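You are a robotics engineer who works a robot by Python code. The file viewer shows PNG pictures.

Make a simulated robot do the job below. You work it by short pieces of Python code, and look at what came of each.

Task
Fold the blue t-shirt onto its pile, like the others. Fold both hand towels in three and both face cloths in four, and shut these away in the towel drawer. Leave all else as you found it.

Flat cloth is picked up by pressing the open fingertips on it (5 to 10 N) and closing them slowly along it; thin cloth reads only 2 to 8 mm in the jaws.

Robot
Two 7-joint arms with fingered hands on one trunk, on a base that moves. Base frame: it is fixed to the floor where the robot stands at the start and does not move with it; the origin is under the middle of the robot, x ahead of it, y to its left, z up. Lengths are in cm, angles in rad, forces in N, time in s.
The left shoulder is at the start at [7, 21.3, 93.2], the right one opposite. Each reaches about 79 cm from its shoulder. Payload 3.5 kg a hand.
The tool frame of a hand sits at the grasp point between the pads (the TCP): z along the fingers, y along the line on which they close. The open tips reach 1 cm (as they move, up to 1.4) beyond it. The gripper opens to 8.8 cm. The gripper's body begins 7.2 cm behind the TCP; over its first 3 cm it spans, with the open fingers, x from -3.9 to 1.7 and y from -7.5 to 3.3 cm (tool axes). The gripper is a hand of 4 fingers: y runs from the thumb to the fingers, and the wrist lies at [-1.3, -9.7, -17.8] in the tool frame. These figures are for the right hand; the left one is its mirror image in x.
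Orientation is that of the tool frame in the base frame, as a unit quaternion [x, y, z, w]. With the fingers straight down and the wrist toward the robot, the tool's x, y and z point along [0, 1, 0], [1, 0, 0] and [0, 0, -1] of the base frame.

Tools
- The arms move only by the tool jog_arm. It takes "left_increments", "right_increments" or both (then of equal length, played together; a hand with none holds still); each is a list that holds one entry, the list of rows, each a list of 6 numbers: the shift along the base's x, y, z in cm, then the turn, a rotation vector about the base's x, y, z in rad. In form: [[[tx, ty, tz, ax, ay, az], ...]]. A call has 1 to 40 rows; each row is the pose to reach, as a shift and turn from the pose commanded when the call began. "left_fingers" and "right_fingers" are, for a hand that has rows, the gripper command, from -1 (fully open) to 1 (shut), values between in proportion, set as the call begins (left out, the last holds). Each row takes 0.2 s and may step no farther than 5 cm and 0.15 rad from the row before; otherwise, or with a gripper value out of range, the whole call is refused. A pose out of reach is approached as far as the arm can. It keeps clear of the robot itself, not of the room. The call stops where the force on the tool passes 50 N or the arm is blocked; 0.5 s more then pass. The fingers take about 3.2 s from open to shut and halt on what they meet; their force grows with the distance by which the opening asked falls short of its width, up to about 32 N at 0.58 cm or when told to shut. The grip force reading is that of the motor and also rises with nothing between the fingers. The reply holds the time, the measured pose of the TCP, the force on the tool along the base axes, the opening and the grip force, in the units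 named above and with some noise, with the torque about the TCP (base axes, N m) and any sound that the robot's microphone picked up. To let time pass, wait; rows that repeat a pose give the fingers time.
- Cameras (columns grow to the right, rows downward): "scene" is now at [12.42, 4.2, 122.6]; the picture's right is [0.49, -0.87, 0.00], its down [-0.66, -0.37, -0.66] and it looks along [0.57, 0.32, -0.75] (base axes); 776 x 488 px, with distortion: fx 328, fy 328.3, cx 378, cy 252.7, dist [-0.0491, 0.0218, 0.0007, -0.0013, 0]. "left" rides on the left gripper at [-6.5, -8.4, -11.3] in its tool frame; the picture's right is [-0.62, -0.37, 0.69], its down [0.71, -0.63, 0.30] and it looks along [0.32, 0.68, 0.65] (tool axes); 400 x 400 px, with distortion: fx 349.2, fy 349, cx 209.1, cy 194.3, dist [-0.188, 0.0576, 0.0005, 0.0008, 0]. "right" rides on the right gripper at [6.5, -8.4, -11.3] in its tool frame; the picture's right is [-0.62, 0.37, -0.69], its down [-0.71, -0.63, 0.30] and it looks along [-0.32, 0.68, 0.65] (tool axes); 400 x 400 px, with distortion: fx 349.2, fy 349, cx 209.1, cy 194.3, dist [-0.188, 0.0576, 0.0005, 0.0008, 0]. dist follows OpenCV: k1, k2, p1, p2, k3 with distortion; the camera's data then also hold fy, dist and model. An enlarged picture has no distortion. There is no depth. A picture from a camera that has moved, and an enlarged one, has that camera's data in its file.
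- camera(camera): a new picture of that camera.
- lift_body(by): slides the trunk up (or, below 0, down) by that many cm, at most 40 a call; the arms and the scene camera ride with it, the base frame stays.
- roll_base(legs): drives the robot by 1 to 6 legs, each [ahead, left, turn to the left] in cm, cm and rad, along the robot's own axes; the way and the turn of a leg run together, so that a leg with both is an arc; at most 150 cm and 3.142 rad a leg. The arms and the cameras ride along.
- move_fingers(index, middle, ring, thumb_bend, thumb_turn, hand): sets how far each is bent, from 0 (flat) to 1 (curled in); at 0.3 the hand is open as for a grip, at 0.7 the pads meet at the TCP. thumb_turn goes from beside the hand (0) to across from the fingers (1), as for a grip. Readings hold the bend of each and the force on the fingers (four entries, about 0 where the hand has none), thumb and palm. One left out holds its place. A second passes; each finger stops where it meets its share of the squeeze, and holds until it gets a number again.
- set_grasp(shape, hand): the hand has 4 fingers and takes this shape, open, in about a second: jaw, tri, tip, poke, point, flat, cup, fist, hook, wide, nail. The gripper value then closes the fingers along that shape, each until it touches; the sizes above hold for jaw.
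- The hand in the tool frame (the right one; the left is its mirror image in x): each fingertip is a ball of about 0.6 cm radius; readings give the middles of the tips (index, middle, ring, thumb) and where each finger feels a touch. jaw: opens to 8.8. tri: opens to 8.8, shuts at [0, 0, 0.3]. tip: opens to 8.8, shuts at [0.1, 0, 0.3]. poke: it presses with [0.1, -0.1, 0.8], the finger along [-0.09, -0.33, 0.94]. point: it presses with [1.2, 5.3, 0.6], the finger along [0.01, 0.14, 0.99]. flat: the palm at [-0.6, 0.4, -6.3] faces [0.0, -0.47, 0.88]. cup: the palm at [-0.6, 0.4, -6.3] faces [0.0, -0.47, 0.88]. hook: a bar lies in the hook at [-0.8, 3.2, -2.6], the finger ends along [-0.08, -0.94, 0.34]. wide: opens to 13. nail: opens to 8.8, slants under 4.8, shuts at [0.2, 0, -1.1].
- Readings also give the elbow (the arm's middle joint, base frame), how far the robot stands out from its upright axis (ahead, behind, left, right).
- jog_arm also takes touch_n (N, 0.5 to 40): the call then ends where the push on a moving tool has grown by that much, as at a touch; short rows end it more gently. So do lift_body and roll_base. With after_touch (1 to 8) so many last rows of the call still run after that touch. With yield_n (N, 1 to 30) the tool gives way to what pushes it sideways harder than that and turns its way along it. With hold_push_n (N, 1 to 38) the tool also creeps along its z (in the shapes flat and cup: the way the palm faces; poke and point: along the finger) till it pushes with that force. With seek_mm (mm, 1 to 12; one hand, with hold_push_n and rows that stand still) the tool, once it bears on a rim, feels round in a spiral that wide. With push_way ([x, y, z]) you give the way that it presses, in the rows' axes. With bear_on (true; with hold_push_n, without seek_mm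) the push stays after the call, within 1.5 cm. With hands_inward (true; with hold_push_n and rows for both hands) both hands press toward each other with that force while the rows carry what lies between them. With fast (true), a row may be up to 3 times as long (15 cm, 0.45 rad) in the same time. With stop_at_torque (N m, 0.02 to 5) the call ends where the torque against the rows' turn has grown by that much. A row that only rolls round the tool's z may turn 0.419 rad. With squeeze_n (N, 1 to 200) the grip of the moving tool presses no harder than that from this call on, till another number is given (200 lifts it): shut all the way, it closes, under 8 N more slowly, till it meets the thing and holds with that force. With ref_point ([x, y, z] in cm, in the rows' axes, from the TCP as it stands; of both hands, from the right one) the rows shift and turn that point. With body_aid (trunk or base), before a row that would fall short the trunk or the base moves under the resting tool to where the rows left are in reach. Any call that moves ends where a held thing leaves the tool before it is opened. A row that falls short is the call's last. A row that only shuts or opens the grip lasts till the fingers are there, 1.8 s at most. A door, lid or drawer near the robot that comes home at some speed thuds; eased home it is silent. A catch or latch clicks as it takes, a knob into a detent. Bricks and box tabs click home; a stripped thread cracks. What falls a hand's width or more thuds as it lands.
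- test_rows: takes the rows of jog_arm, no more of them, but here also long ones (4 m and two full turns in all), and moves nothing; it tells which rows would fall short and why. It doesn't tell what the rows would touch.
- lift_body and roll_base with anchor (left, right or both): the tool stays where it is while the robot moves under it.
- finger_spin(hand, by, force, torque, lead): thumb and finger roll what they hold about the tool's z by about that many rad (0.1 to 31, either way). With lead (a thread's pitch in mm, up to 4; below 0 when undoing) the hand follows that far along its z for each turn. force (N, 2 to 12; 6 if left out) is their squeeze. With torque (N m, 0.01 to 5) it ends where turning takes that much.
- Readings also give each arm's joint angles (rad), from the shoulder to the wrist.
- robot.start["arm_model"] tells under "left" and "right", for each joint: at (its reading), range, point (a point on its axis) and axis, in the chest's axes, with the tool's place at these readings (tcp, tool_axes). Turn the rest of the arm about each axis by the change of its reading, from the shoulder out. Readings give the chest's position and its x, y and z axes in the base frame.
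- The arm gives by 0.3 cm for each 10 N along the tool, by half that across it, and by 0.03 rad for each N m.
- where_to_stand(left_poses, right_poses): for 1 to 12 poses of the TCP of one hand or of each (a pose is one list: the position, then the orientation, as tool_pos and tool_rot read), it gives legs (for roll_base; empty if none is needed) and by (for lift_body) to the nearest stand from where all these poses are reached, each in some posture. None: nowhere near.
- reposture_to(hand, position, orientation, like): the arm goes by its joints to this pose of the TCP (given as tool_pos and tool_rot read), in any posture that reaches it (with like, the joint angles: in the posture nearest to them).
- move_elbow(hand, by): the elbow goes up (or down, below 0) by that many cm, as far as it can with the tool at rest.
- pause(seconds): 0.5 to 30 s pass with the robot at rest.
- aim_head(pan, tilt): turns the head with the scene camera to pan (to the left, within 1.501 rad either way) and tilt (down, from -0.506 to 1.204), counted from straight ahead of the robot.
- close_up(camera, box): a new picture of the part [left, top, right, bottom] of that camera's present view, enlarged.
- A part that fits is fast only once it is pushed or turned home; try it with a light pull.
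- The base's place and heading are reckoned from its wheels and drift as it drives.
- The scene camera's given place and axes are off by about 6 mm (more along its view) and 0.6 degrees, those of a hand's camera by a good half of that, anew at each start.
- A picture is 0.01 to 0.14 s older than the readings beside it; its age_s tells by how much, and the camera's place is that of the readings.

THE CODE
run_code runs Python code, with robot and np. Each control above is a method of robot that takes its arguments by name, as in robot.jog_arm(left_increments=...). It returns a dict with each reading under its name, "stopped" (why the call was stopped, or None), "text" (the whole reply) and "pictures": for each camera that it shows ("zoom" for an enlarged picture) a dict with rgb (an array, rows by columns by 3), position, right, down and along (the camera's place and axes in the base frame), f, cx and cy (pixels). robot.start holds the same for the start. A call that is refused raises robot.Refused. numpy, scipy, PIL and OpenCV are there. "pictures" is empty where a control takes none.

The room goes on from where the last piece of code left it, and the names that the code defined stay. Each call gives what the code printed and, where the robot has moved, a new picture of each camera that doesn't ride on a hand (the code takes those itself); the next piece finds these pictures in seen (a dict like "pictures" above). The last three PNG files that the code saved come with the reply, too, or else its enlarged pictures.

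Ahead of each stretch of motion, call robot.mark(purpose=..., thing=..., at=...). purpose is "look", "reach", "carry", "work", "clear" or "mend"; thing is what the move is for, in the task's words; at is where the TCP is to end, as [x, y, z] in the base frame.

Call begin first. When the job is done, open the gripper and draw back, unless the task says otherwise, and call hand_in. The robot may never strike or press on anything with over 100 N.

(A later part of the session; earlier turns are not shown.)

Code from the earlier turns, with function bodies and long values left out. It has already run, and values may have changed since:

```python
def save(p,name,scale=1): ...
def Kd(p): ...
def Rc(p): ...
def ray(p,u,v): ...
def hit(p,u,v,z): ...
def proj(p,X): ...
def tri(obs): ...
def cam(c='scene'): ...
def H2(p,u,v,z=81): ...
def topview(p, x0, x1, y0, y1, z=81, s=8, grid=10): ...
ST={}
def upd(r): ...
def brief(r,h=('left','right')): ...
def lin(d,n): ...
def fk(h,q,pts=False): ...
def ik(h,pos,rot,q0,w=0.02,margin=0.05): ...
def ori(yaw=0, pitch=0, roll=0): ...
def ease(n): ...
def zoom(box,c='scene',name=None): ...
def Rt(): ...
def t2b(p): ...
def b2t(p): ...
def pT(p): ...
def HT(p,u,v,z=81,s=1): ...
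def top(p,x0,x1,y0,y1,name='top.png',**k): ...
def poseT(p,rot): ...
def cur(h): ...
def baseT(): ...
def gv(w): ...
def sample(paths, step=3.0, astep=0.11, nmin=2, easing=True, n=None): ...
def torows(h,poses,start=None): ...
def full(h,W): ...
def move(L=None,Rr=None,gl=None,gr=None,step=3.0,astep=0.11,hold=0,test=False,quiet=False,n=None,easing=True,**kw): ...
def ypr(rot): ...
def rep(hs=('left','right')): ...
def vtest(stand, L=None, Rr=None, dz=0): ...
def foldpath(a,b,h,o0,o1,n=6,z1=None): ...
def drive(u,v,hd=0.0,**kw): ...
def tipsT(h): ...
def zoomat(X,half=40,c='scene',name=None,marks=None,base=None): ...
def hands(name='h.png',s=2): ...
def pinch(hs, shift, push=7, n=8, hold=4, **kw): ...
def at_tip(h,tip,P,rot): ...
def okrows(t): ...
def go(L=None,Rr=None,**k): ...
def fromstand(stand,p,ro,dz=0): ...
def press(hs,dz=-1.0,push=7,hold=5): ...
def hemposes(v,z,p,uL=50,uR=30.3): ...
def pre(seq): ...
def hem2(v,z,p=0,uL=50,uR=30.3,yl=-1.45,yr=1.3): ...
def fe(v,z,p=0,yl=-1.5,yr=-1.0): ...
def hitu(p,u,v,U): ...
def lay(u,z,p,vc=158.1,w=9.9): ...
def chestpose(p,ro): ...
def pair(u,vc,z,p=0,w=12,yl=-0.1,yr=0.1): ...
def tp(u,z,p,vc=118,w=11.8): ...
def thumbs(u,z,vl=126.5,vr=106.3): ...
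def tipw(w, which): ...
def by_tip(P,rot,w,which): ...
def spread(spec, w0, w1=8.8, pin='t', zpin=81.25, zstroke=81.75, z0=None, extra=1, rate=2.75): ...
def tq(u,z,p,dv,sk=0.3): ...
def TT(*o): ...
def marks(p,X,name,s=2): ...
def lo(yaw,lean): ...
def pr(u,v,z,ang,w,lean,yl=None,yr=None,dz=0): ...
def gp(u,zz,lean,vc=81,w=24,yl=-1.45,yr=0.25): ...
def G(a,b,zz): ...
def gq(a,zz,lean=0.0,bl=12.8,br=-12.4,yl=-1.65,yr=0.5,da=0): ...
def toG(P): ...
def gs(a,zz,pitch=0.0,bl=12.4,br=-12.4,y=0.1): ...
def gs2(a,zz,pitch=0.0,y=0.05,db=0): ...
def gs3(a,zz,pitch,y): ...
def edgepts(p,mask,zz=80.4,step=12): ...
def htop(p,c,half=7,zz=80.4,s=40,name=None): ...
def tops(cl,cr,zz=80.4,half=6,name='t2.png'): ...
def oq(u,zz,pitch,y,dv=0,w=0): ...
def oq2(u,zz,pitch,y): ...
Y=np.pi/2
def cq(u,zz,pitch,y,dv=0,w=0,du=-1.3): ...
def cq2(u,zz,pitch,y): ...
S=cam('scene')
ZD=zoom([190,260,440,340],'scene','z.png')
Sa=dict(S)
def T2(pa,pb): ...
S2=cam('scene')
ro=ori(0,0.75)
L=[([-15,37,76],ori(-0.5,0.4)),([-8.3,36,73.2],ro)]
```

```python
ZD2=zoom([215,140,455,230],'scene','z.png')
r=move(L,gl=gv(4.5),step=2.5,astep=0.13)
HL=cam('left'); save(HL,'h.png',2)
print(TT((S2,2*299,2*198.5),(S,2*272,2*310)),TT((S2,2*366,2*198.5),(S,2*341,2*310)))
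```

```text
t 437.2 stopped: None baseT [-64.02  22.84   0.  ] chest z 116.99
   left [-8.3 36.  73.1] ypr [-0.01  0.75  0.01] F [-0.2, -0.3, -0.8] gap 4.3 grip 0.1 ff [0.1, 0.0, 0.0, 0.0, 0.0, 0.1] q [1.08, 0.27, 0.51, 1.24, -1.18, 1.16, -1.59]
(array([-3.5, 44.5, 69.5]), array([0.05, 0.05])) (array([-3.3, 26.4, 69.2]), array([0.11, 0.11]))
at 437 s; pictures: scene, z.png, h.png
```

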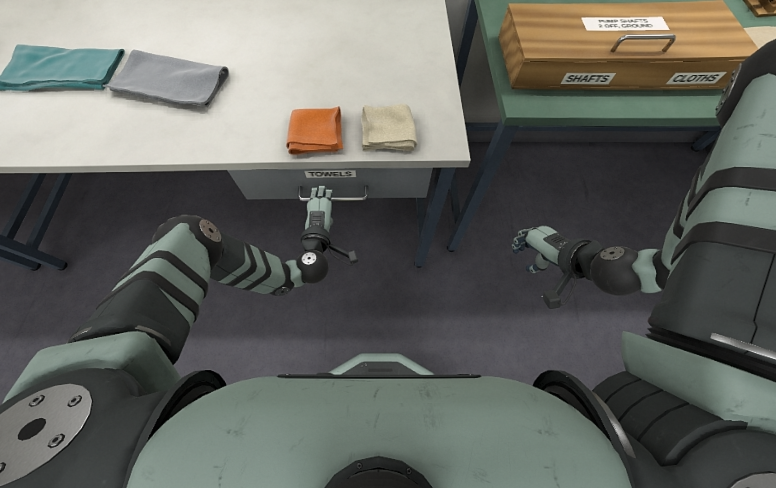

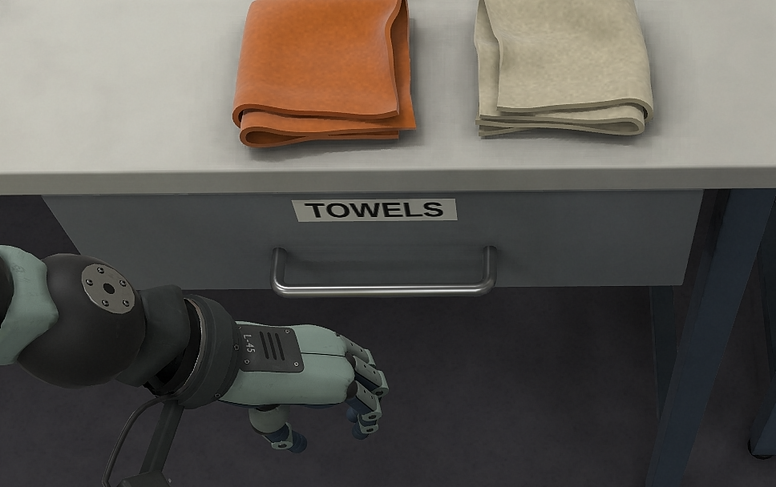

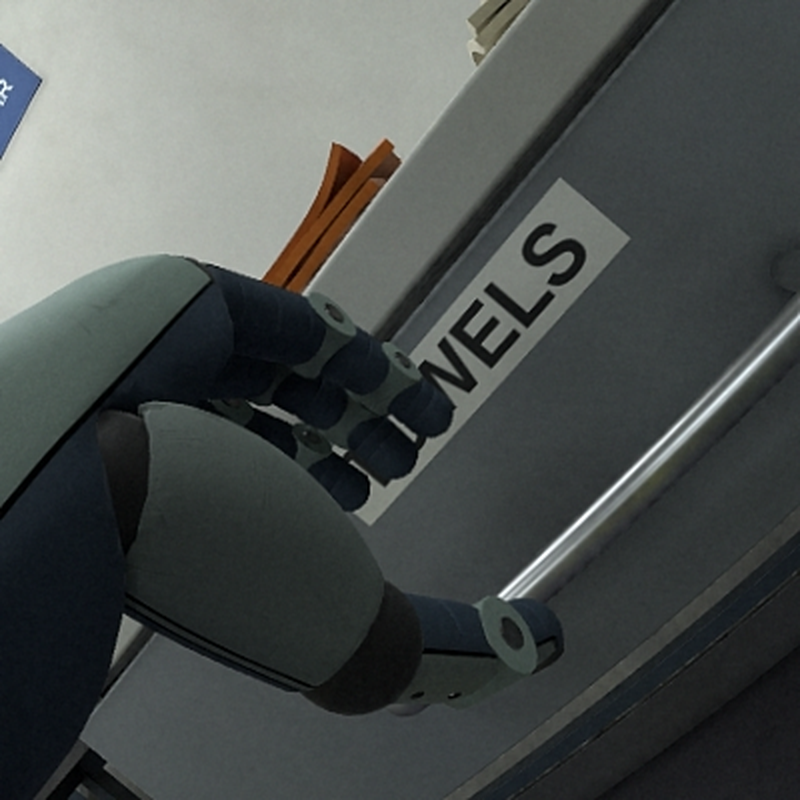

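```python
for p in [(525,590),(650,474),(790,333)]:
    print([np.round(hitu(HL,p[0]/2,p[1]/2,U),1).tolist() for U in (-3.0,-3.5,-4.0)])
print([np.round(hitu(ZD2,385,291,U),1).tolist() for U in (-3.0,-3.5,-4.0)])
print([np.round(hitu(ZD,365,274,U),1).tolist() for U in (-3.0,-3.5,-4.0)])
print('label',TT((HL,629,237),(ZD2,2*456,2*220)),TT((HL,560,178),(ZD2,2*456,2*199)))
print('bottom of front',np.round(hitu(ZD2,385,287,0.8),1),np.round(hitu(HL,650/2,640/2,0.8),1))
```

```text
[[-3.0, 38.8, 68.8], [-3.5, 38.5, 68.9], [-4.0, 38.3, 69.1]]
[[-3.0, 33.4, 68.7], [-3.5, 33.3, 68.9], [-4.0, 33.2, 69.1]]
[[-3.0, 28.0, 68.7], [-3.5, 28.0, 68.9], [-4.0, 28.1, 69.1]]
[[-3.0, 35.4, 68.5], [-3.5, 35.3, 69.3], [-4.0, 35.2, 70.0]]
[[-3.0, 35.8, 67.4], [-3.5, 35.3, 69.4], [-4.0, 34.9, 71.4]]
label (array([ 0.7, 29. , 73.4]), array([0.14, 0.14])) (array([ 0.6, 28.9, 76.2]), array([0.04, 0.04]))
bottom of front [ 0.8 36.3 63.4] [ 0.8 38.9 62.6]
at 437 s; pictures: none, as the robot has not moved
```

```python
r=go(L=[([-2.95,35.4,68.55],ro)],step=1.6)
HL0=cam('left'); save(HL0,'h1.png',2)
r=upd(robot.jog_arm(left_increments=[[[0,0,0,0,0,0]]*8],left_fingers=1,squeeze_n=28)); rep(['left'])
print(ST['left_fingertips'])
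HL=cam('left'); save(HL,'h.png',2)
```

```text
t 438.8 stopped: None baseT [-64.02  22.84   0.  ] chest z 117.02
   left [-2.9 35.4 68.5] ypr [ 0.    0.75 -0.01] F [-1.0, -0.7, -0.7] gap 4.3 grip 0.1 ff [0.0, 0.8, 0.0, 0.0, 0.0, 0.0] q [0.92, 0.18, 0.71, 0.78, -0.76, 0.91, -1.24]
  >> left_touch: [-, [0.89, 4.45, -0.16], -, -]
t 442.5 stopped: None baseT [-64.02  22.84   0.  ] chest z 117.01
   left [-3.  35.4 68.1] ypr [-0.01  0.75 -0.  ] F [-2.8, -0.8, -4.9] gap 0.0 grip 27.7 ff [3.7, 1.5, 5.8, 0.0, 31.3, 0.0] q [0.91, 0.17, 0.7, 0.76, -0.76, 0.9, -1.24]
  >> left_mean force: [-1.27, -0.65, -2.0]
  >> left_touch: [[-0.57, 0.67, -1.02], [1.18, 0.56, -1.02], [2.43, 0.63, -1.03], [-0.16, -0.26, -0.67]]
  >> right_mean force: [0.17, -0.11, -0.29]
[[-0.52, 0.36, 0.13], [1.0, -0.3, 0.12], [2.27, 0.02, 0.03], [-0.01, -0.18, 0.26]]
at 442 s; pictures: scene, h1.png, h.png
```

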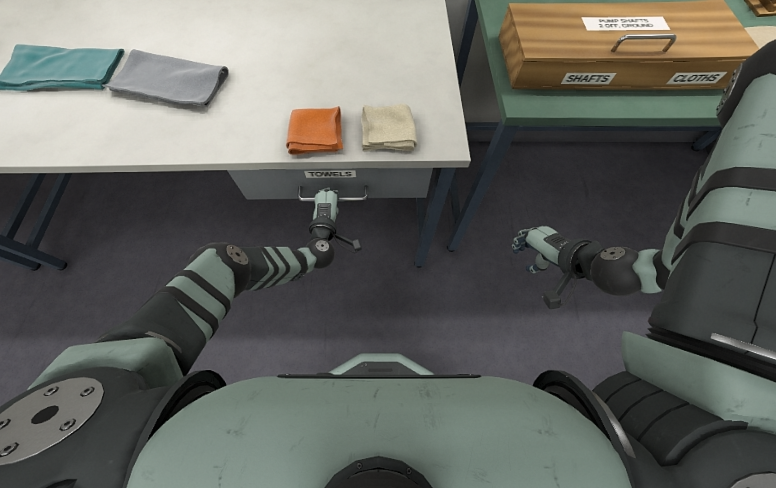

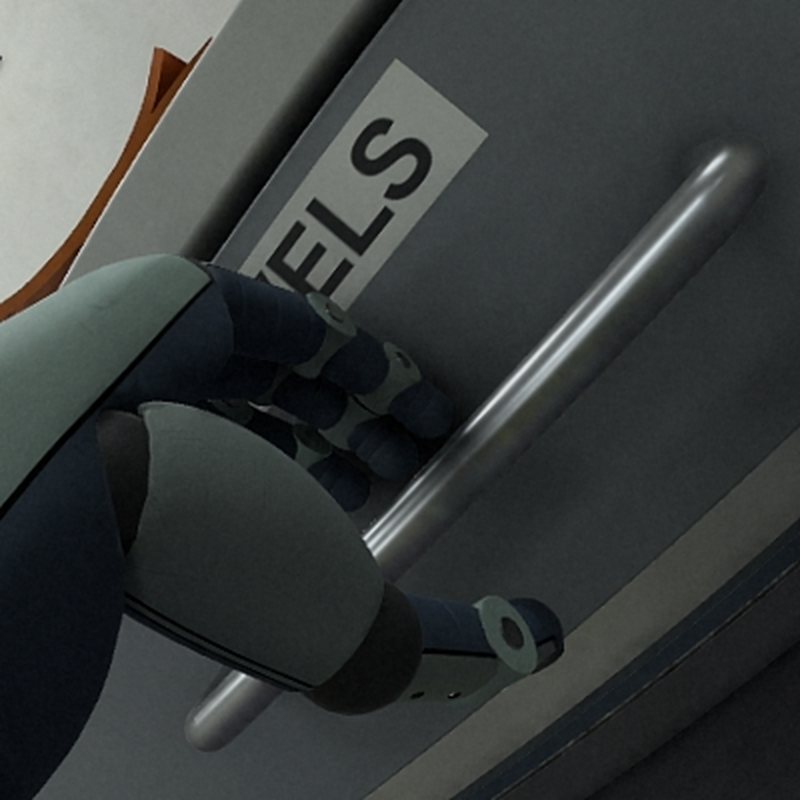

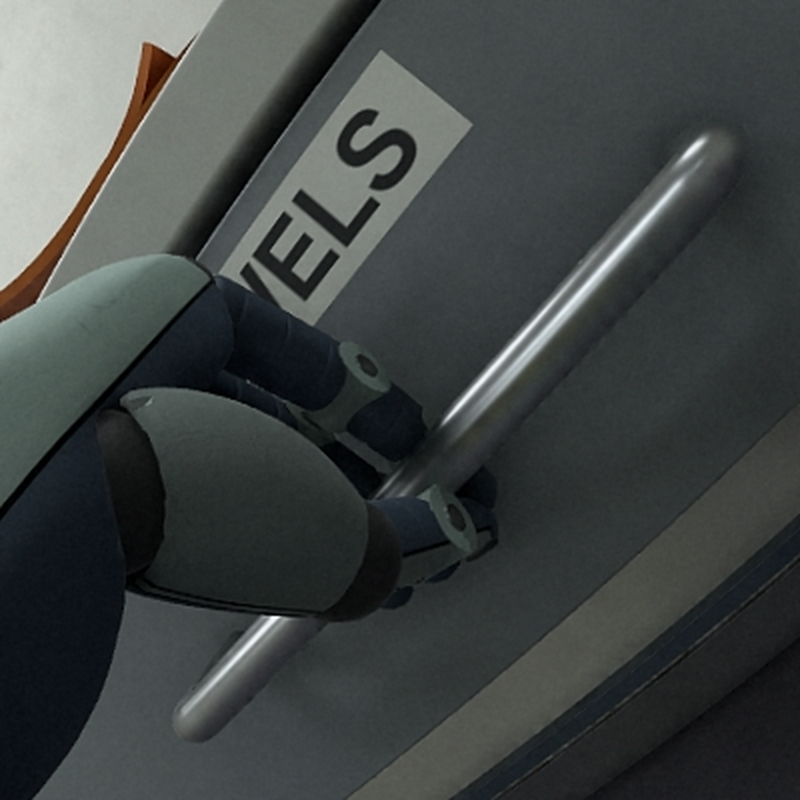

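```python
def pullrows(d,n): 
    w=Rt()@np.array([d,0,0.]); return [[[*map(float,w*(i+1)/n),0,0,0] for i in range(n)]]
robot.mark(purpose='work',thing='towel drawer, pull open',at=list(t2b([-35,35.4,68.3])))
r=upd(robot.jog_arm(left_increments=pullrows(-3,5),touch_n=28,yield_n=6)); rep(['left'])
if r['stopped'] is None:
    r=upd(robot.jog_arm(left_increments=pullrows(-19,13),yield_n=6)); rep(['left'])
z=zoom([190,130,470,320],'scene','z.png')
```

```text
t 444.0 stopped: None baseT [-64.04  22.84   0.  ] chest z 117.01
   left [-5.7 35.4 68.1] ypr [ 0.    0.78 -0.  ] F [2.1, -1.3, -4.7] gap 0.0 grip 28.1 ff [5.5, 2.7, 6.2, 0.1, 30.6, 0.0] q [0.89, 0.17, 0.61, 0.83, -0.91, 1.02, -1.31]
  >> left_touch: [[-0.63, 0.85, -1.06], [1.25, 0.72, -1.0], [2.51, 0.54, -0.88], [-0.13, -0.05, -0.6]]
t 447.1 stopped: None baseT [-64.02  22.83   0.  ] chest z 117.0
   left [-24.8  35.3  68. ] ypr [ 0.01  0.8  -0.01] F [1.6, -1.8, -5.4] gap 0.0 grip 27.7 ff [5.4, 3.2, 6.2, 0.1, 32.4, 0.1] q [0.99, -0.28, -0.26, 1.46, -0.92, 2.04, -0.74]
  >> left_touch: [[-0.55, 0.82, -1.09], [1.13, 0.67, -0.94], [2.58, 0.76, -1.13], [0.04, -0.11, -0.65]]
at 447 s; pictures: scene, z.png
```

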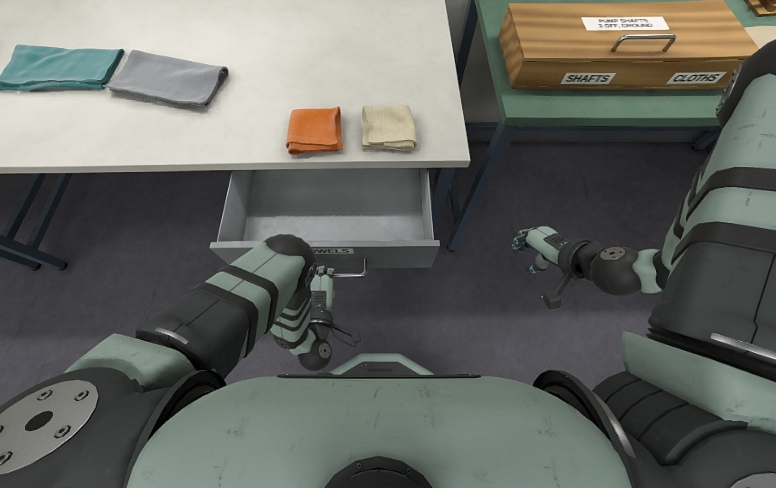

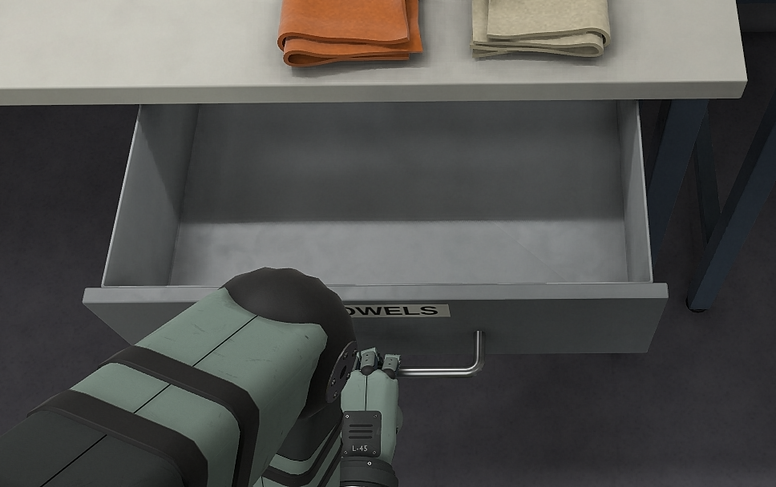

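```python
p0,r0=cur('left')
for yaw,pt in ((0,0.8),(0,0.65),(0,0.5),(0,1.0)):
    print(pt,end=' '); t=move([([-31,35.3,68],ori(yaw,(0.8+pt)/2)),([-39,35.3,68],ori(yaw,pt))],test=True,step=1.5)
```

```text
0.8 12 rows: ['left hand would fall short: row 3, 4, 5, 6, 7, 8, 9, 10, 11, 12 (row 3: joint 6 at its end (1 is at the shoulder); short by 0.9 cm and 0.0 rad; another posture of the arm reaches the last pose; with body_aid the robot looks for a place from which the rows are in reach)']
0.65 12 rows: ['left hand would fall short: row 4, 5, 6, 7, 8, 9, 10, 11, 12 (row 4: joint 6 at its end (1 is at the shoulder); short by 0.9 cm and 0.0 rad; another posture of the arm reaches the last pose; with body_aid the robot looks for a place from which the rows are in reach)']
0.5 12 rows: ['left hand would fall short: row 7, 8, 9, 10, 11, 12 (row 7: joint 6 at its end (1 is at the shoulder); short by 1.3 cm and 0.017 rad; another posture of the arm reaches the last pose; with body_aid the robot looks for a place from which the rows are in reach)']
1.0 12 rows: ['left hand would fall short: row 2, 3, 4, 5, 6, 7, 8, 9, 10, 11, 12 (row 2: joint 6 at its end (1 is at the shoulder); short by 0.5 cm and 0.0 rad; the last pose is in reach with the trunk moved by -5.0 cm; with body_aid the robot looks for a place from which the rows are in reach)']
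at 447 s; pictures: scene
```

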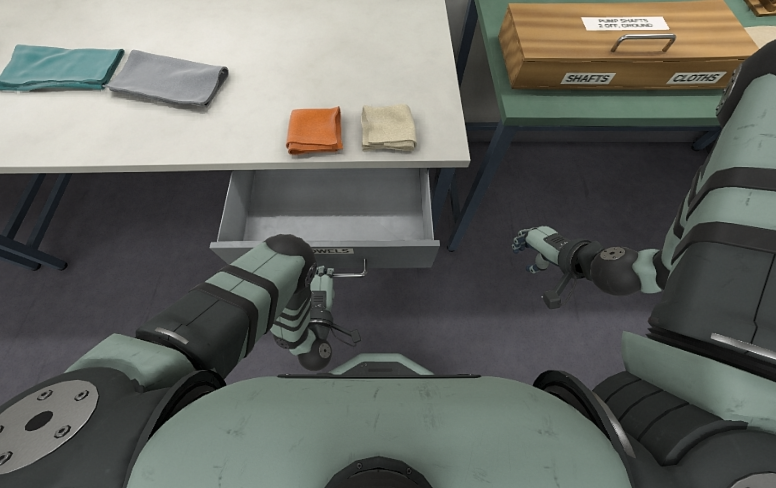

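```python
r=upd(robot.roll_base(legs=[[-17,0,0]],touch_n=10)); rep(['left'])
z=zoom([190,100,480,320],'scene','z.png')
```

```text
t 451.0 stopped: None baseT [-81.34  22.98  -0.  ] chest z 116.98
   left [-41.8  35.3  68. ] ypr [ 0.01  0.8  -0.  ] F [3.1, -3.8, -5.1] gap 0.0 grip 28.2 ff [5.7, 3.6, 6.4, 0.0, 32.2, 0.0] q [1.01, -0.25, -0.2, 1.48, -0.81, 2.01, -0.68]
  >> left_touch: [[-0.57, 0.8, -1.13], [1.16, 0.84, -1.02], [2.56, 0.8, -1.13], [0.04, -0.17, -0.6]]
at 451 s; pictures: scene, z.png
```

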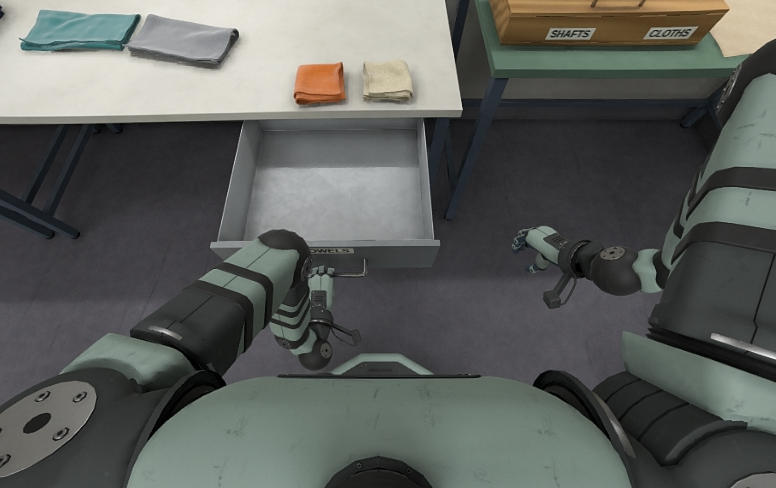

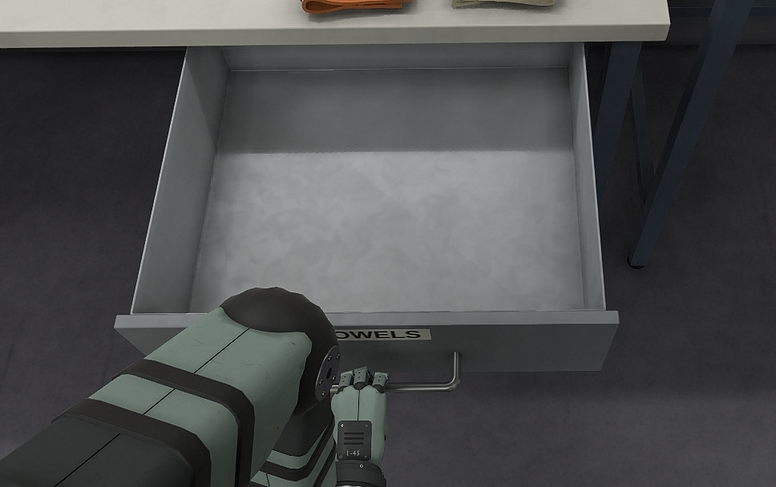

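```python
ZD3=z
print('front top',[np.round(hitu(z,*p,-38.3),1).tolist() for p in [(115,327),(617,322)]])
for zz in (75.5,76.5): print('rim',zz,[HT(z,*p,zz).tolist() for p in [(133,312),(187,48),(605,308),(583,44),(117,316),(617,311)]])
for zz in (63.5,64.5,65.5): print('floor',zz,[HT(z,*p,zz).tolist() for p in [(191,310),(228,70),(583,308),(569,67)]])
```

```text
front top [[-38.3, 61.7, 76.5], [-38.3, 9.5, 77.9]]
rim 75.5 [[-36.1, 60.7, 75.5], [1.7, 61.3, 75.5], [-35.5, 10.1, 75.5], [2.4, 10.4, 75.5], [-36.5, 62.3, 75.5], [-35.8, 8.9, 75.5]]
rim 76.5 [[-36.5, 60.2, 76.5], [0.6, 60.8, 76.5], [-36.0, 10.3, 76.5], [1.4, 10.6, 76.5], [-37.0, 61.7, 76.5], [-36.3, 9.1, 76.5]]
floor 63.5 [[-29.9, 60.0, 63.5], [9.8, 61.2, 63.5], [-29.5, 10.7, 63.5], [10.4, 10.6, 63.5]]
floor 64.5 [[-30.4, 59.6, 64.5], [8.8, 60.7, 64.5], [-30.0, 10.8, 64.5], [9.4, 10.7, 64.5]]
floor 65.5 [[-30.9, 59.1, 65.5], [7.8, 60.3, 65.5], [-30.5, 11.0, 65.5], [8.4, 10.9, 65.5]]
at 451 s; pictures: none, as the robot has not moved
```

```python
p0,r0=cur('left')
stand=(-51,30,0.0)
hl=fromstand(stand,[8,44.5,90],ori(-Y,0.25)); hr=fromstand(stand,[8.5,15,90],ori(Y,0.25))
print(hl[0],hr[0])
robot.mark(purpose='clear',thing='towel drawer handle',at=list(t2b(p0+[-3,0,5])))
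r=upd(robot.jog_arm(left_increments=[[[0,0,0,0,0,0]]*4],left_fingers=gv(4.6))); rep(['left']); print(ST['left_fingertips'])
L=[(p0+[-1.2,0,2.2],ori(0,0.68)),(p0+[-2,0,7],ori(-0.15,0.5)),(p0+[0,0.5,15],ori(-0.6,0.35)),(p0+[9,1.5,21],ori(-1.2,0.28)),hl]
pr_,rr_=cur('right')
Rr=[(pr_+[1,0.5,1.5],ori(0.45,0.05)),(pr_+[3,2,3],ori(0.6,0.1)),(pr_+[8,5,5],ori(0.9,0.15)),(pr_+[15,10,6.5],ori(1.3,0.22)),hr]
t=move(L,Rr,test=True,step=2.8,astep=0.13)
```

```text
[-22.28  37.25  90.  ] [-21.9    7.74  90.  ]
t 454.2 stopped: None baseT [-81.33  22.99  -0.  ] chest z 116.96
   left [-41.8  35.3  68. ] ypr [0.  0.8 0. ] F [-0.4, -0.1, -0.8] gap 4.62 grip 0.1 ff [0.1, 0.1, 0.0, 0.0, 0.0, 0.0] q [1.01, -0.25, -0.2, 1.48, -0.81, 2.0, -0.68]
  >> left_mean force: [-0.05, -0.51, -1.54]
  >> right_mean force: [0.19, -0.26, -0.35]
[[-0.39, 2.9, 0.34], [0.95, 2.93, 0.34], [2.37, 3.01, -0.01], [0.1, -2.98, 0.18]]
18 rows: ['left hand would fall short: row 9, 10, 11, 12, 13, 14, 15, 16, 17, 18 (row 9: joint 2, 5 at its end (1 is at the shoulder); short by 1.1 cm and 0.07 rad; another posture of the arm reaches the last pose; with body_aid the robot looks for a place from which the rows are in reach)']
at 454 s; pictures: scene
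```

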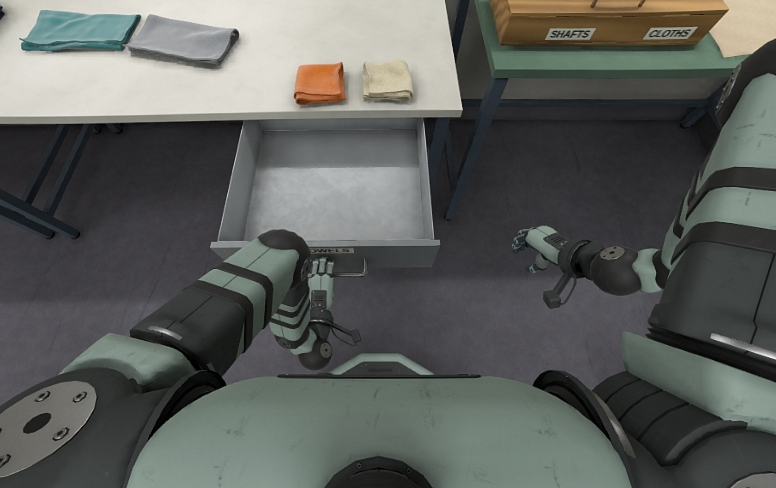

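```python
opts={
'a':[(p0+[-1.2,0,2.2],ori(0,0.68)),(p0+[-2,0,7],ori(0,0.5)),(p0+[1,1,14],ori(0,0.35)),(p0+[14,2,20],ori(-0.3,0.28)),hl],
'b':[(p0+[-1.2,0,2.2],ori(0,0.68)),(p0+[-2,1,7],ori(0,0.5)),(p0+[1,4,14],ori(-0.1,0.3)),(p0+[12,6,20],ori(-0.6,0.2)),hl],
'c':[(p0+[-1.2,0,2.2],ori(0,0.68)),(p0+[-2,0,7],ori(0,0.45)),(p0+[2,1,13],ori(0,0.2)),(p0+[16,2,18],ori(-0.2,0.1)),(p0+[20,2,21],ori(-0.8,0.1)),hl]}
for k,L in opts.items():
    print(k,end=' '); t=move(L,test=True,step=2.8,astep=0.13)
print(ST['left_elbow'],b2t(np.array(ST['left_elbow'])))
```

```text
a 25 rows: ['every row is in reach']
b 22 rows: ['every row is in reach']
c 26 rows: ['every row is in reach']
[-1.11, 42.49, 99.31] [-51.53  37.8   99.31]
at 454 s; pictures: scene
```

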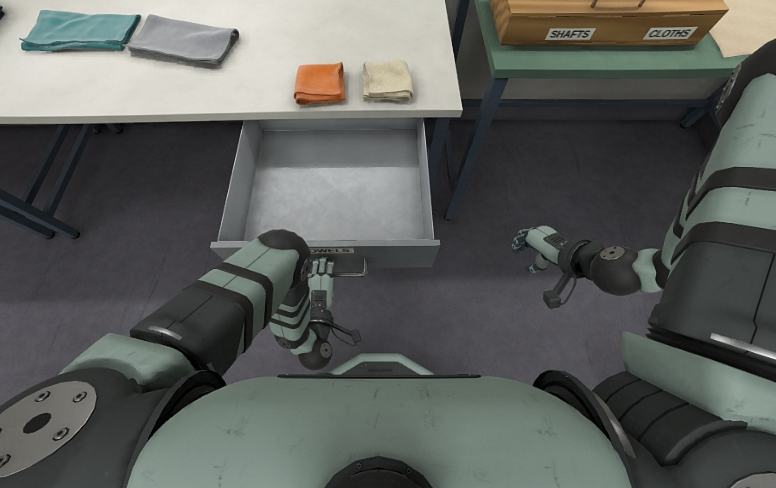

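```python
robot.mark(purpose='reach',thing='both face cloths',at=list(t2b([9,44.5,83])))
r=go(opts['b'],Rr,gr=gv(4.6),step=2.8,astep=0.13)
r=drive(-51,30,0.0)
S=cam('scene')
HL,HR=hands('h.png')
tops([9,43],[9.5,16],zz=81.3,half=8)
```

```text
t 459.9 stopped: None baseT [-81.33  22.99  -0.  ] chest z 117.0
   left [-22.3  37.2  90. ] ypr [-1.57  0.25 -0.01] F [-0.1, -0.1, -0.2] gap 4.62 grip 0.1 ff [0.1, 0.0, 0.1, 0.1, 0.1, 0.0] q [1.52, 0.32, 0.36, 0.49, -1.16, -1.01, -0.83]
   right [-21.9   7.8  90.1] ypr [1.56 0.25 0.  ] F [0.0, -0.5, -0.3] gap 4.42 grip 0.2 ff [0.0, 0.1, 0.0, 0.0, 0.0, 0.1] q [1.54, 0.35, 0.39, 0.53, -1.1, -1.04, -0.91]
t 462.9 stopped: None baseT [-51.    29.99   0.  ] chest z 116.96
   left [ 8.4 44.5 90. ] ypr [-1.57  0.26 -0.01] F [-0.3, -0.1, -0.2] gap 4.62 grip 0.1 ff [0.0, 0.0, 0.1, 0.1, 0.0, 0.1] q [1.52, 0.32, 0.36, 0.49, -1.17, -1.01, -0.83]
   right [ 8.8 15.1 90. ] ypr [1.56 0.25 0.  ] F [0.1, -0.4, -0.3] gap 4.42 grip 0.0 ff [0.0, 0.0, 0.1, 0.0, 0.0, 0.1] q [1.53, 0.35, 0.39, 0.53, -1.1, -1.04, -0.91]
at 463 s; pictures: scene, h.png, t2.png
```

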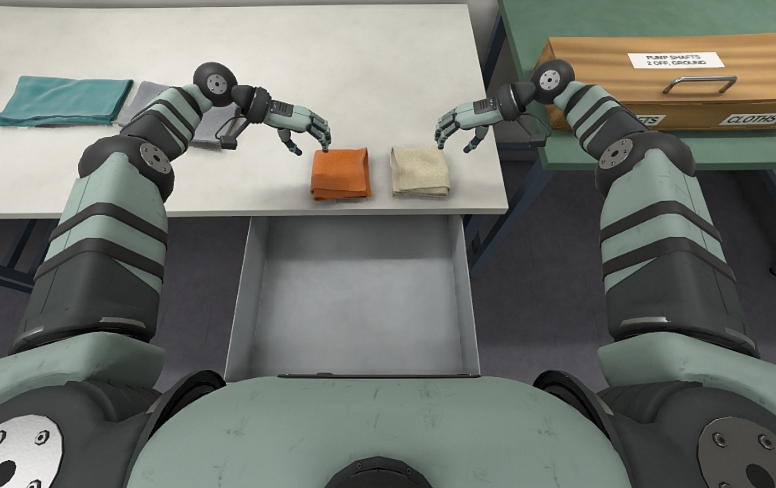

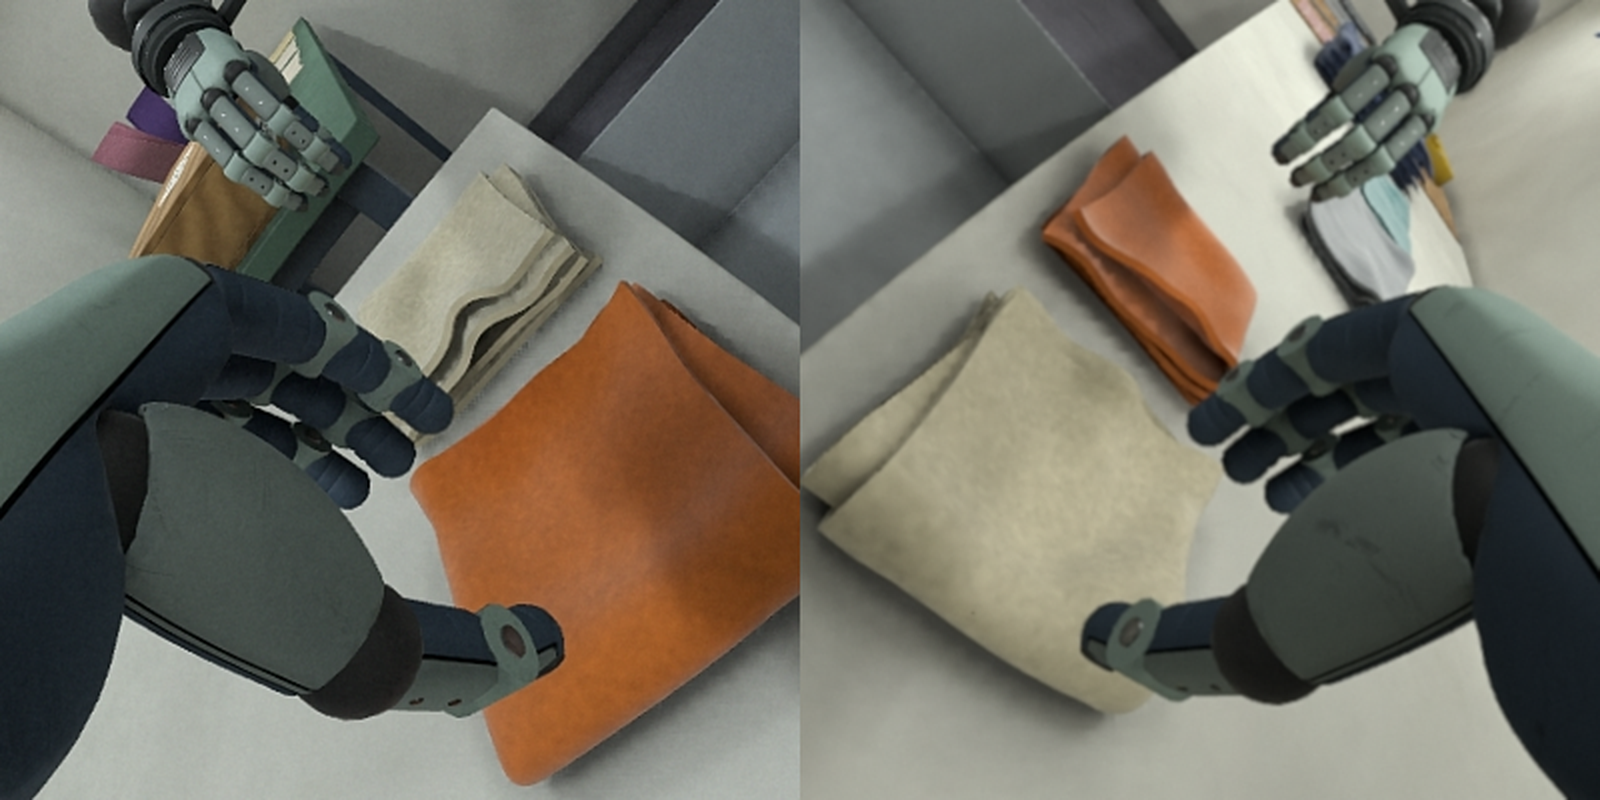

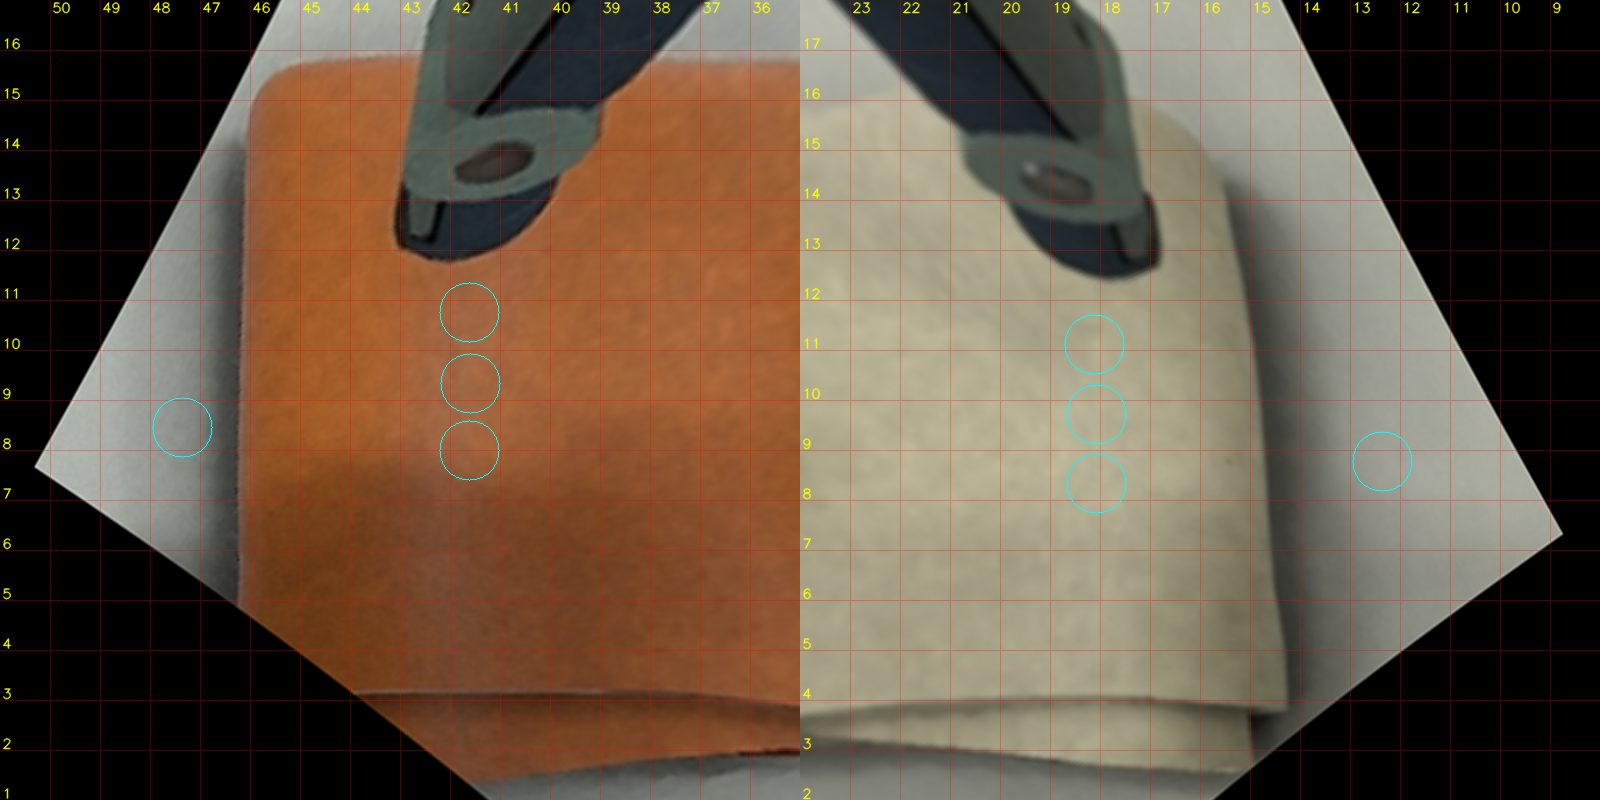

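```python
rl=ori(-Y,0.32); rr=ori(Y+0.1,0.32)
pl=by_tip([8.6,47.05,80.6],rl,4.6,'t'); pr_=by_tip([9.2,13.95,80.6],rr,4.6,'t')
print(pl[0],pr_[0])
pl2=(pl[0]+[0,-1.3,0],ori(-Y,0.5)); pr2=(pr_[0]+[0,1.3,0],ori(Y+0.1,0.5))
for ub,dz in((-51,0),(-48,0),(-46,0),(-51,-5)):
    print(ub,dz,vtest((ub,30,0),[pl,pl2],[pr_,pr2],dz))
```

```text
[ 8.6  44.39 81.8 ] [ 8.93 16.6  81.8 ]
-51 0 ['right hand would fall short: row 2 (row 2: the arm is stretched; short by 1.3 cm and 0.175 rad; the last pose is in reach with the trunk moved by -5.0 cm; with body_aid the robot looks for a place from which the rows are in reach)']
-48 0 ['every row is in reach']
-46 0 ['every row is in reach']
-51 -5 ['every row is in reach']
at 463 s; pictures: scene
```

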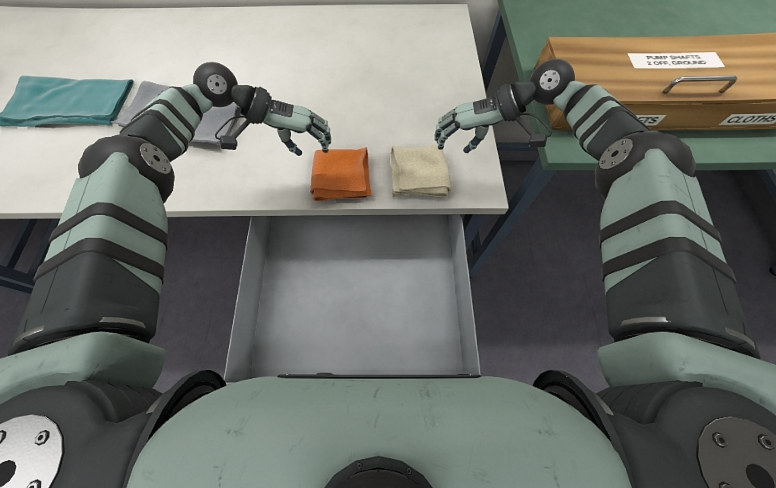

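```python
r=upd(robot.lift_body(by=-5))
r=go([(pl[0]+[0,0,1.2],rl)],[(pr_[0]+[0,0,1.2],rr)],step=1.2)
HL0,HR0=hands('h1.png')
press(['left','right'],dz=-0.8,push=7,hold=5)
print(tipsT('left').round(1),tipsT('right').round(1))
HL,HR=hands('h.png')
z=zoom([270,110,490,220],'scene','z.png')
```

```text
t 465.3 stopped: None baseT [-50.99  29.99   0.  ] chest z 112.0
   left [ 8.6 44.5 83. ] ypr [-1.57  0.32 -0.  ] F [-0.3, 0.1, -0.1] gap 4.62 grip 0.1 ff [0.1, 0.0, 0.0, 0.1, 0.0, 0.0] q [1.41, 0.35, 0.6, 0.45, -1.0, -1.14, -1.02]
   right [ 8.9 16.6 82.9] ypr [1.67 0.32 0.  ] F [-0.3, -0.6, -0.2] gap 4.42 grip 0.1 ff [0.0, 0.0, 0.0, 0.1, 0.0, 0.0] q [1.37, 0.32, 0.8, 0.38, -0.73, -1.36, -1.29]
t 466.8 stopped: None baseT [-50.99  29.99   0.  ] chest z 112.02
   left [ 8.7 44.4 82.1] ypr [-1.57  0.31  0.  ] F [-0.6, 2.3, 9.1] gap 4.64 grip 0.1 ff [0.0, 0.1, 0.0, 0.0, 9.0, 0.0] q [1.38, 0.33, 0.64, 0.42, -0.93, -1.17, -1.09]
   right [ 8.9 16.8 81.9] ypr [ 1.67  0.31 -0.  ] F [0.6, -2.1, 6.2] gap 4.61 grip 0.0 ff [0.1, 0.0, 0.1, 0.1, 6.3, 0.0] q [1.34, 0.3, 0.82, 0.34, -0.66, -1.38, -1.36]
  >> left_mean force: [-0.15, 2.24, 8.7]
  >> left_touch: [-, -, -, [-0.31, -3.29, 0.99]]
  >> right_mean force: [0.74, -2.61, 8.24]
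  >> right_touch: [-, -, -, [0.29, -3.29, 0.93]]
[[ 8.4 41.5 82.6]
 [ 9.7 41.5 82.6]
 [11.1 41.5 83. ]
 [ 8.8 47.1 80.8]] [[ 8.1 19.6 82.5]
 [ 9.5 19.7 82.4]
 [10.9 19.9 82.7]
 [ 9.2 14.  80.7]]
at 467 s; pictures: scene, h1.png, h.png, z.png
```

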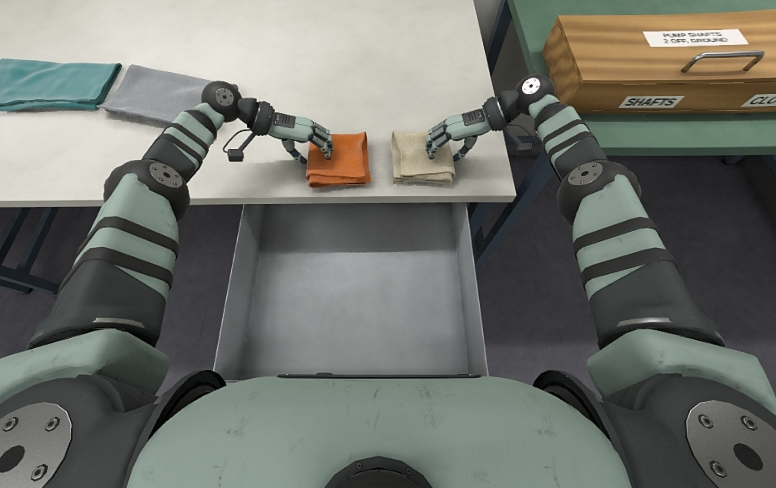

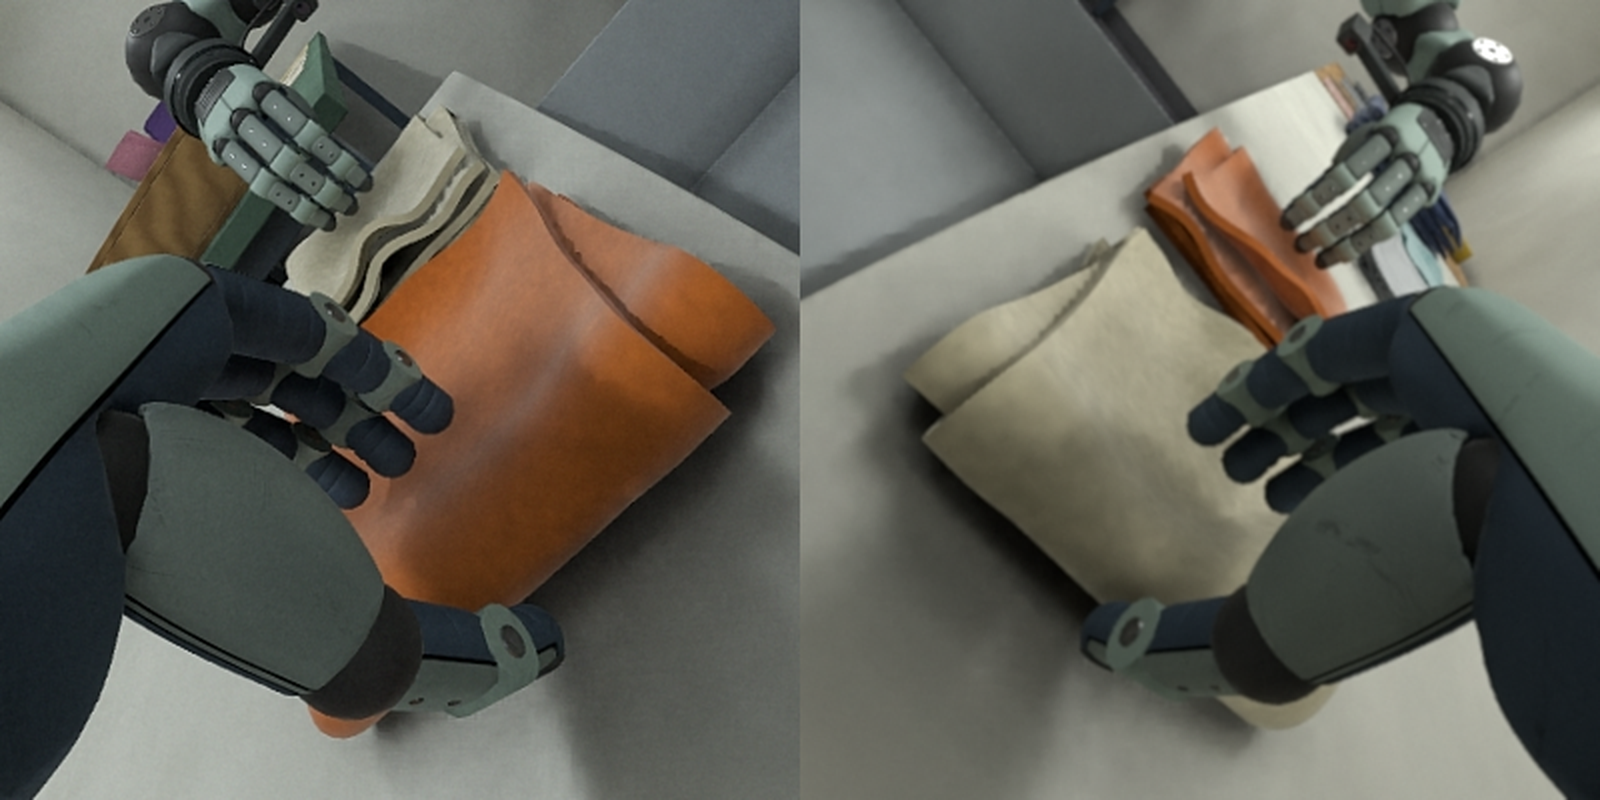

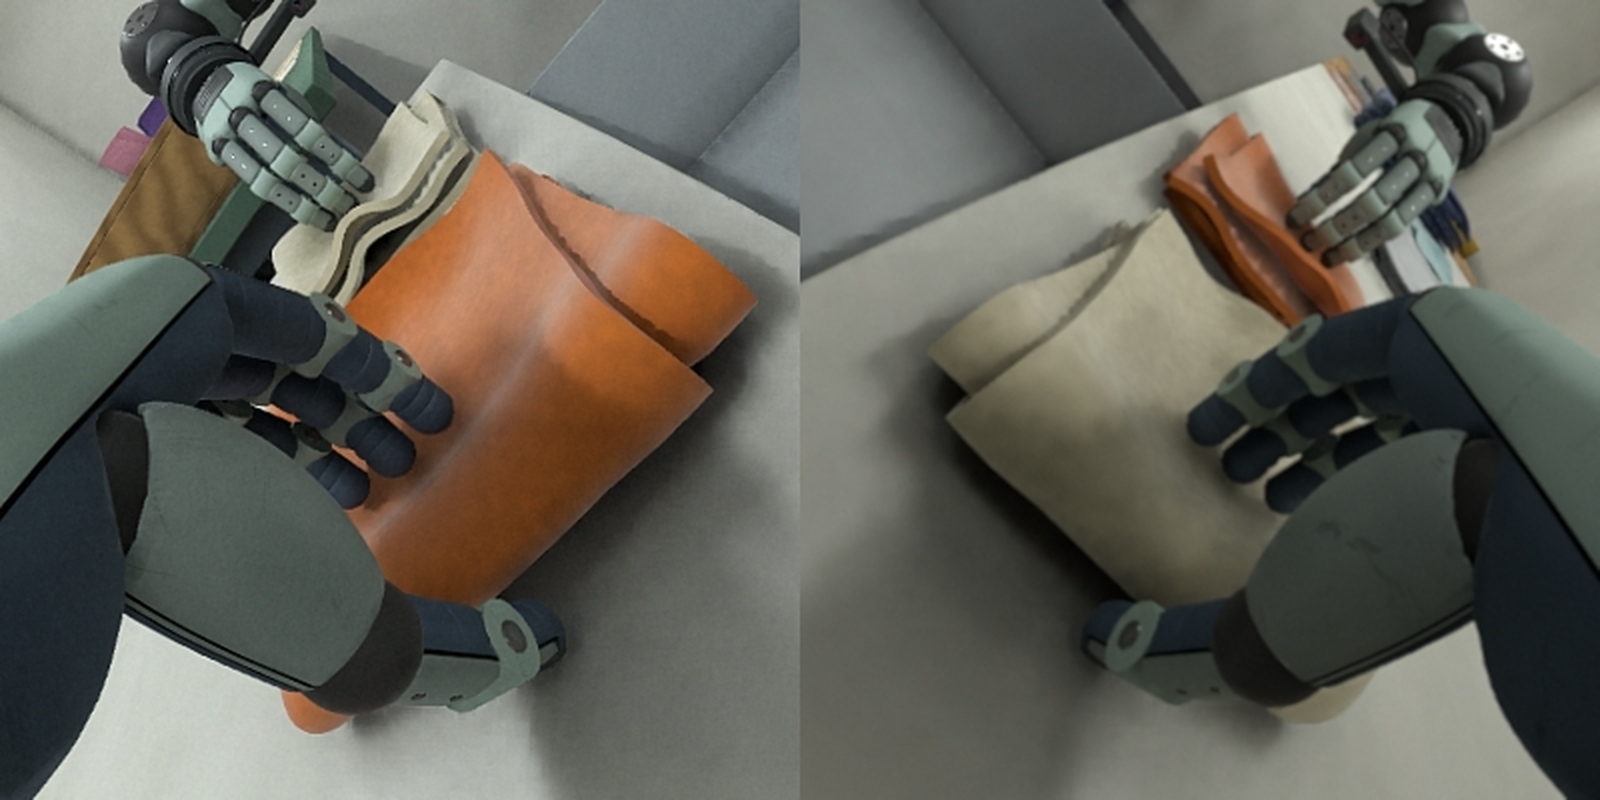

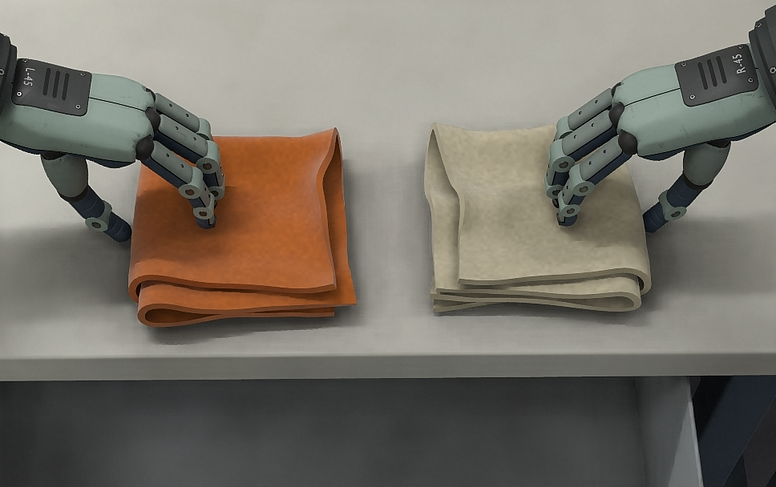

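```python
a,_=cur('left'); b,_=cur('right')
L=[(a+[0,-1.2,-0.2],ori(-Y,0.44))]; Rr=[(b+[-0.1,1.2,-0.2],ori(Y+0.1,0.42))]
r=go(L,Rr,gl=1,gr=1,n=8,hold=5,easing=False,hold_push_n=6.5,squeeze_n=20)
print(ST['left_fingertips'],ST['right_fingertips'])
print(tipsT('left').round(1),tipsT('right').round(1))
HL,HR=hands('h.png')
z=zoom([270,110,490,220],'scene','z.png')
```

```text
t 469.9 stopped: None baseT [-50.99  29.99   0.  ] chest z 112.02
   left [ 8.7 43.1 82. ] ypr [-1.57  0.45  0.  ] F [1.3, -0.2, 6.8] gap 0.06 grip 19.3 ff [0.1, 0.1, 0.0, 0.1, 0.0, 0.1] q [1.3, 0.35, 0.89, 0.41, -0.78, -1.27, -1.25]
   right [ 8.8 18.  81.9] ypr [ 1.68  0.43 -0.  ] F [0.4, -0.1, 8.0] gap 0.13 grip 20.1 ff [0.0, 0.0, 0.0, 0.1, 0.0, 0.1] q [1.29, 0.28, 1.0, 0.3, -0.49, -1.45, -1.53]
  >> left_mean force: [0.17, -0.52, 7.11]
  >> right_mean force: [0.49, 0.2, 7.75]
[[-0.69, 0.48, 0.4], [0.93, 0.52, 0.46], [2.39, 0.23, 0.16], [-0.11, -1.39, 0.29]] [[0.47, 0.56, 0.43], [-1.03, 0.32, 0.3], [-2.3, 0.07, 0.05], [0.08, -1.59, 0.37]]
[[ 8.  42.5 81.8]
 [ 9.6 42.4 81.8]
 [11.1 42.8 81.9]
 [ 8.6 44.2 81.1]] [[ 8.3 18.6 81.7]
 [ 9.8 18.5 81.8]
 [11.1 18.3 81.9]
 [ 8.8 16.7 80.9]]
at 470 s; pictures: scene, h.png, z.png
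```

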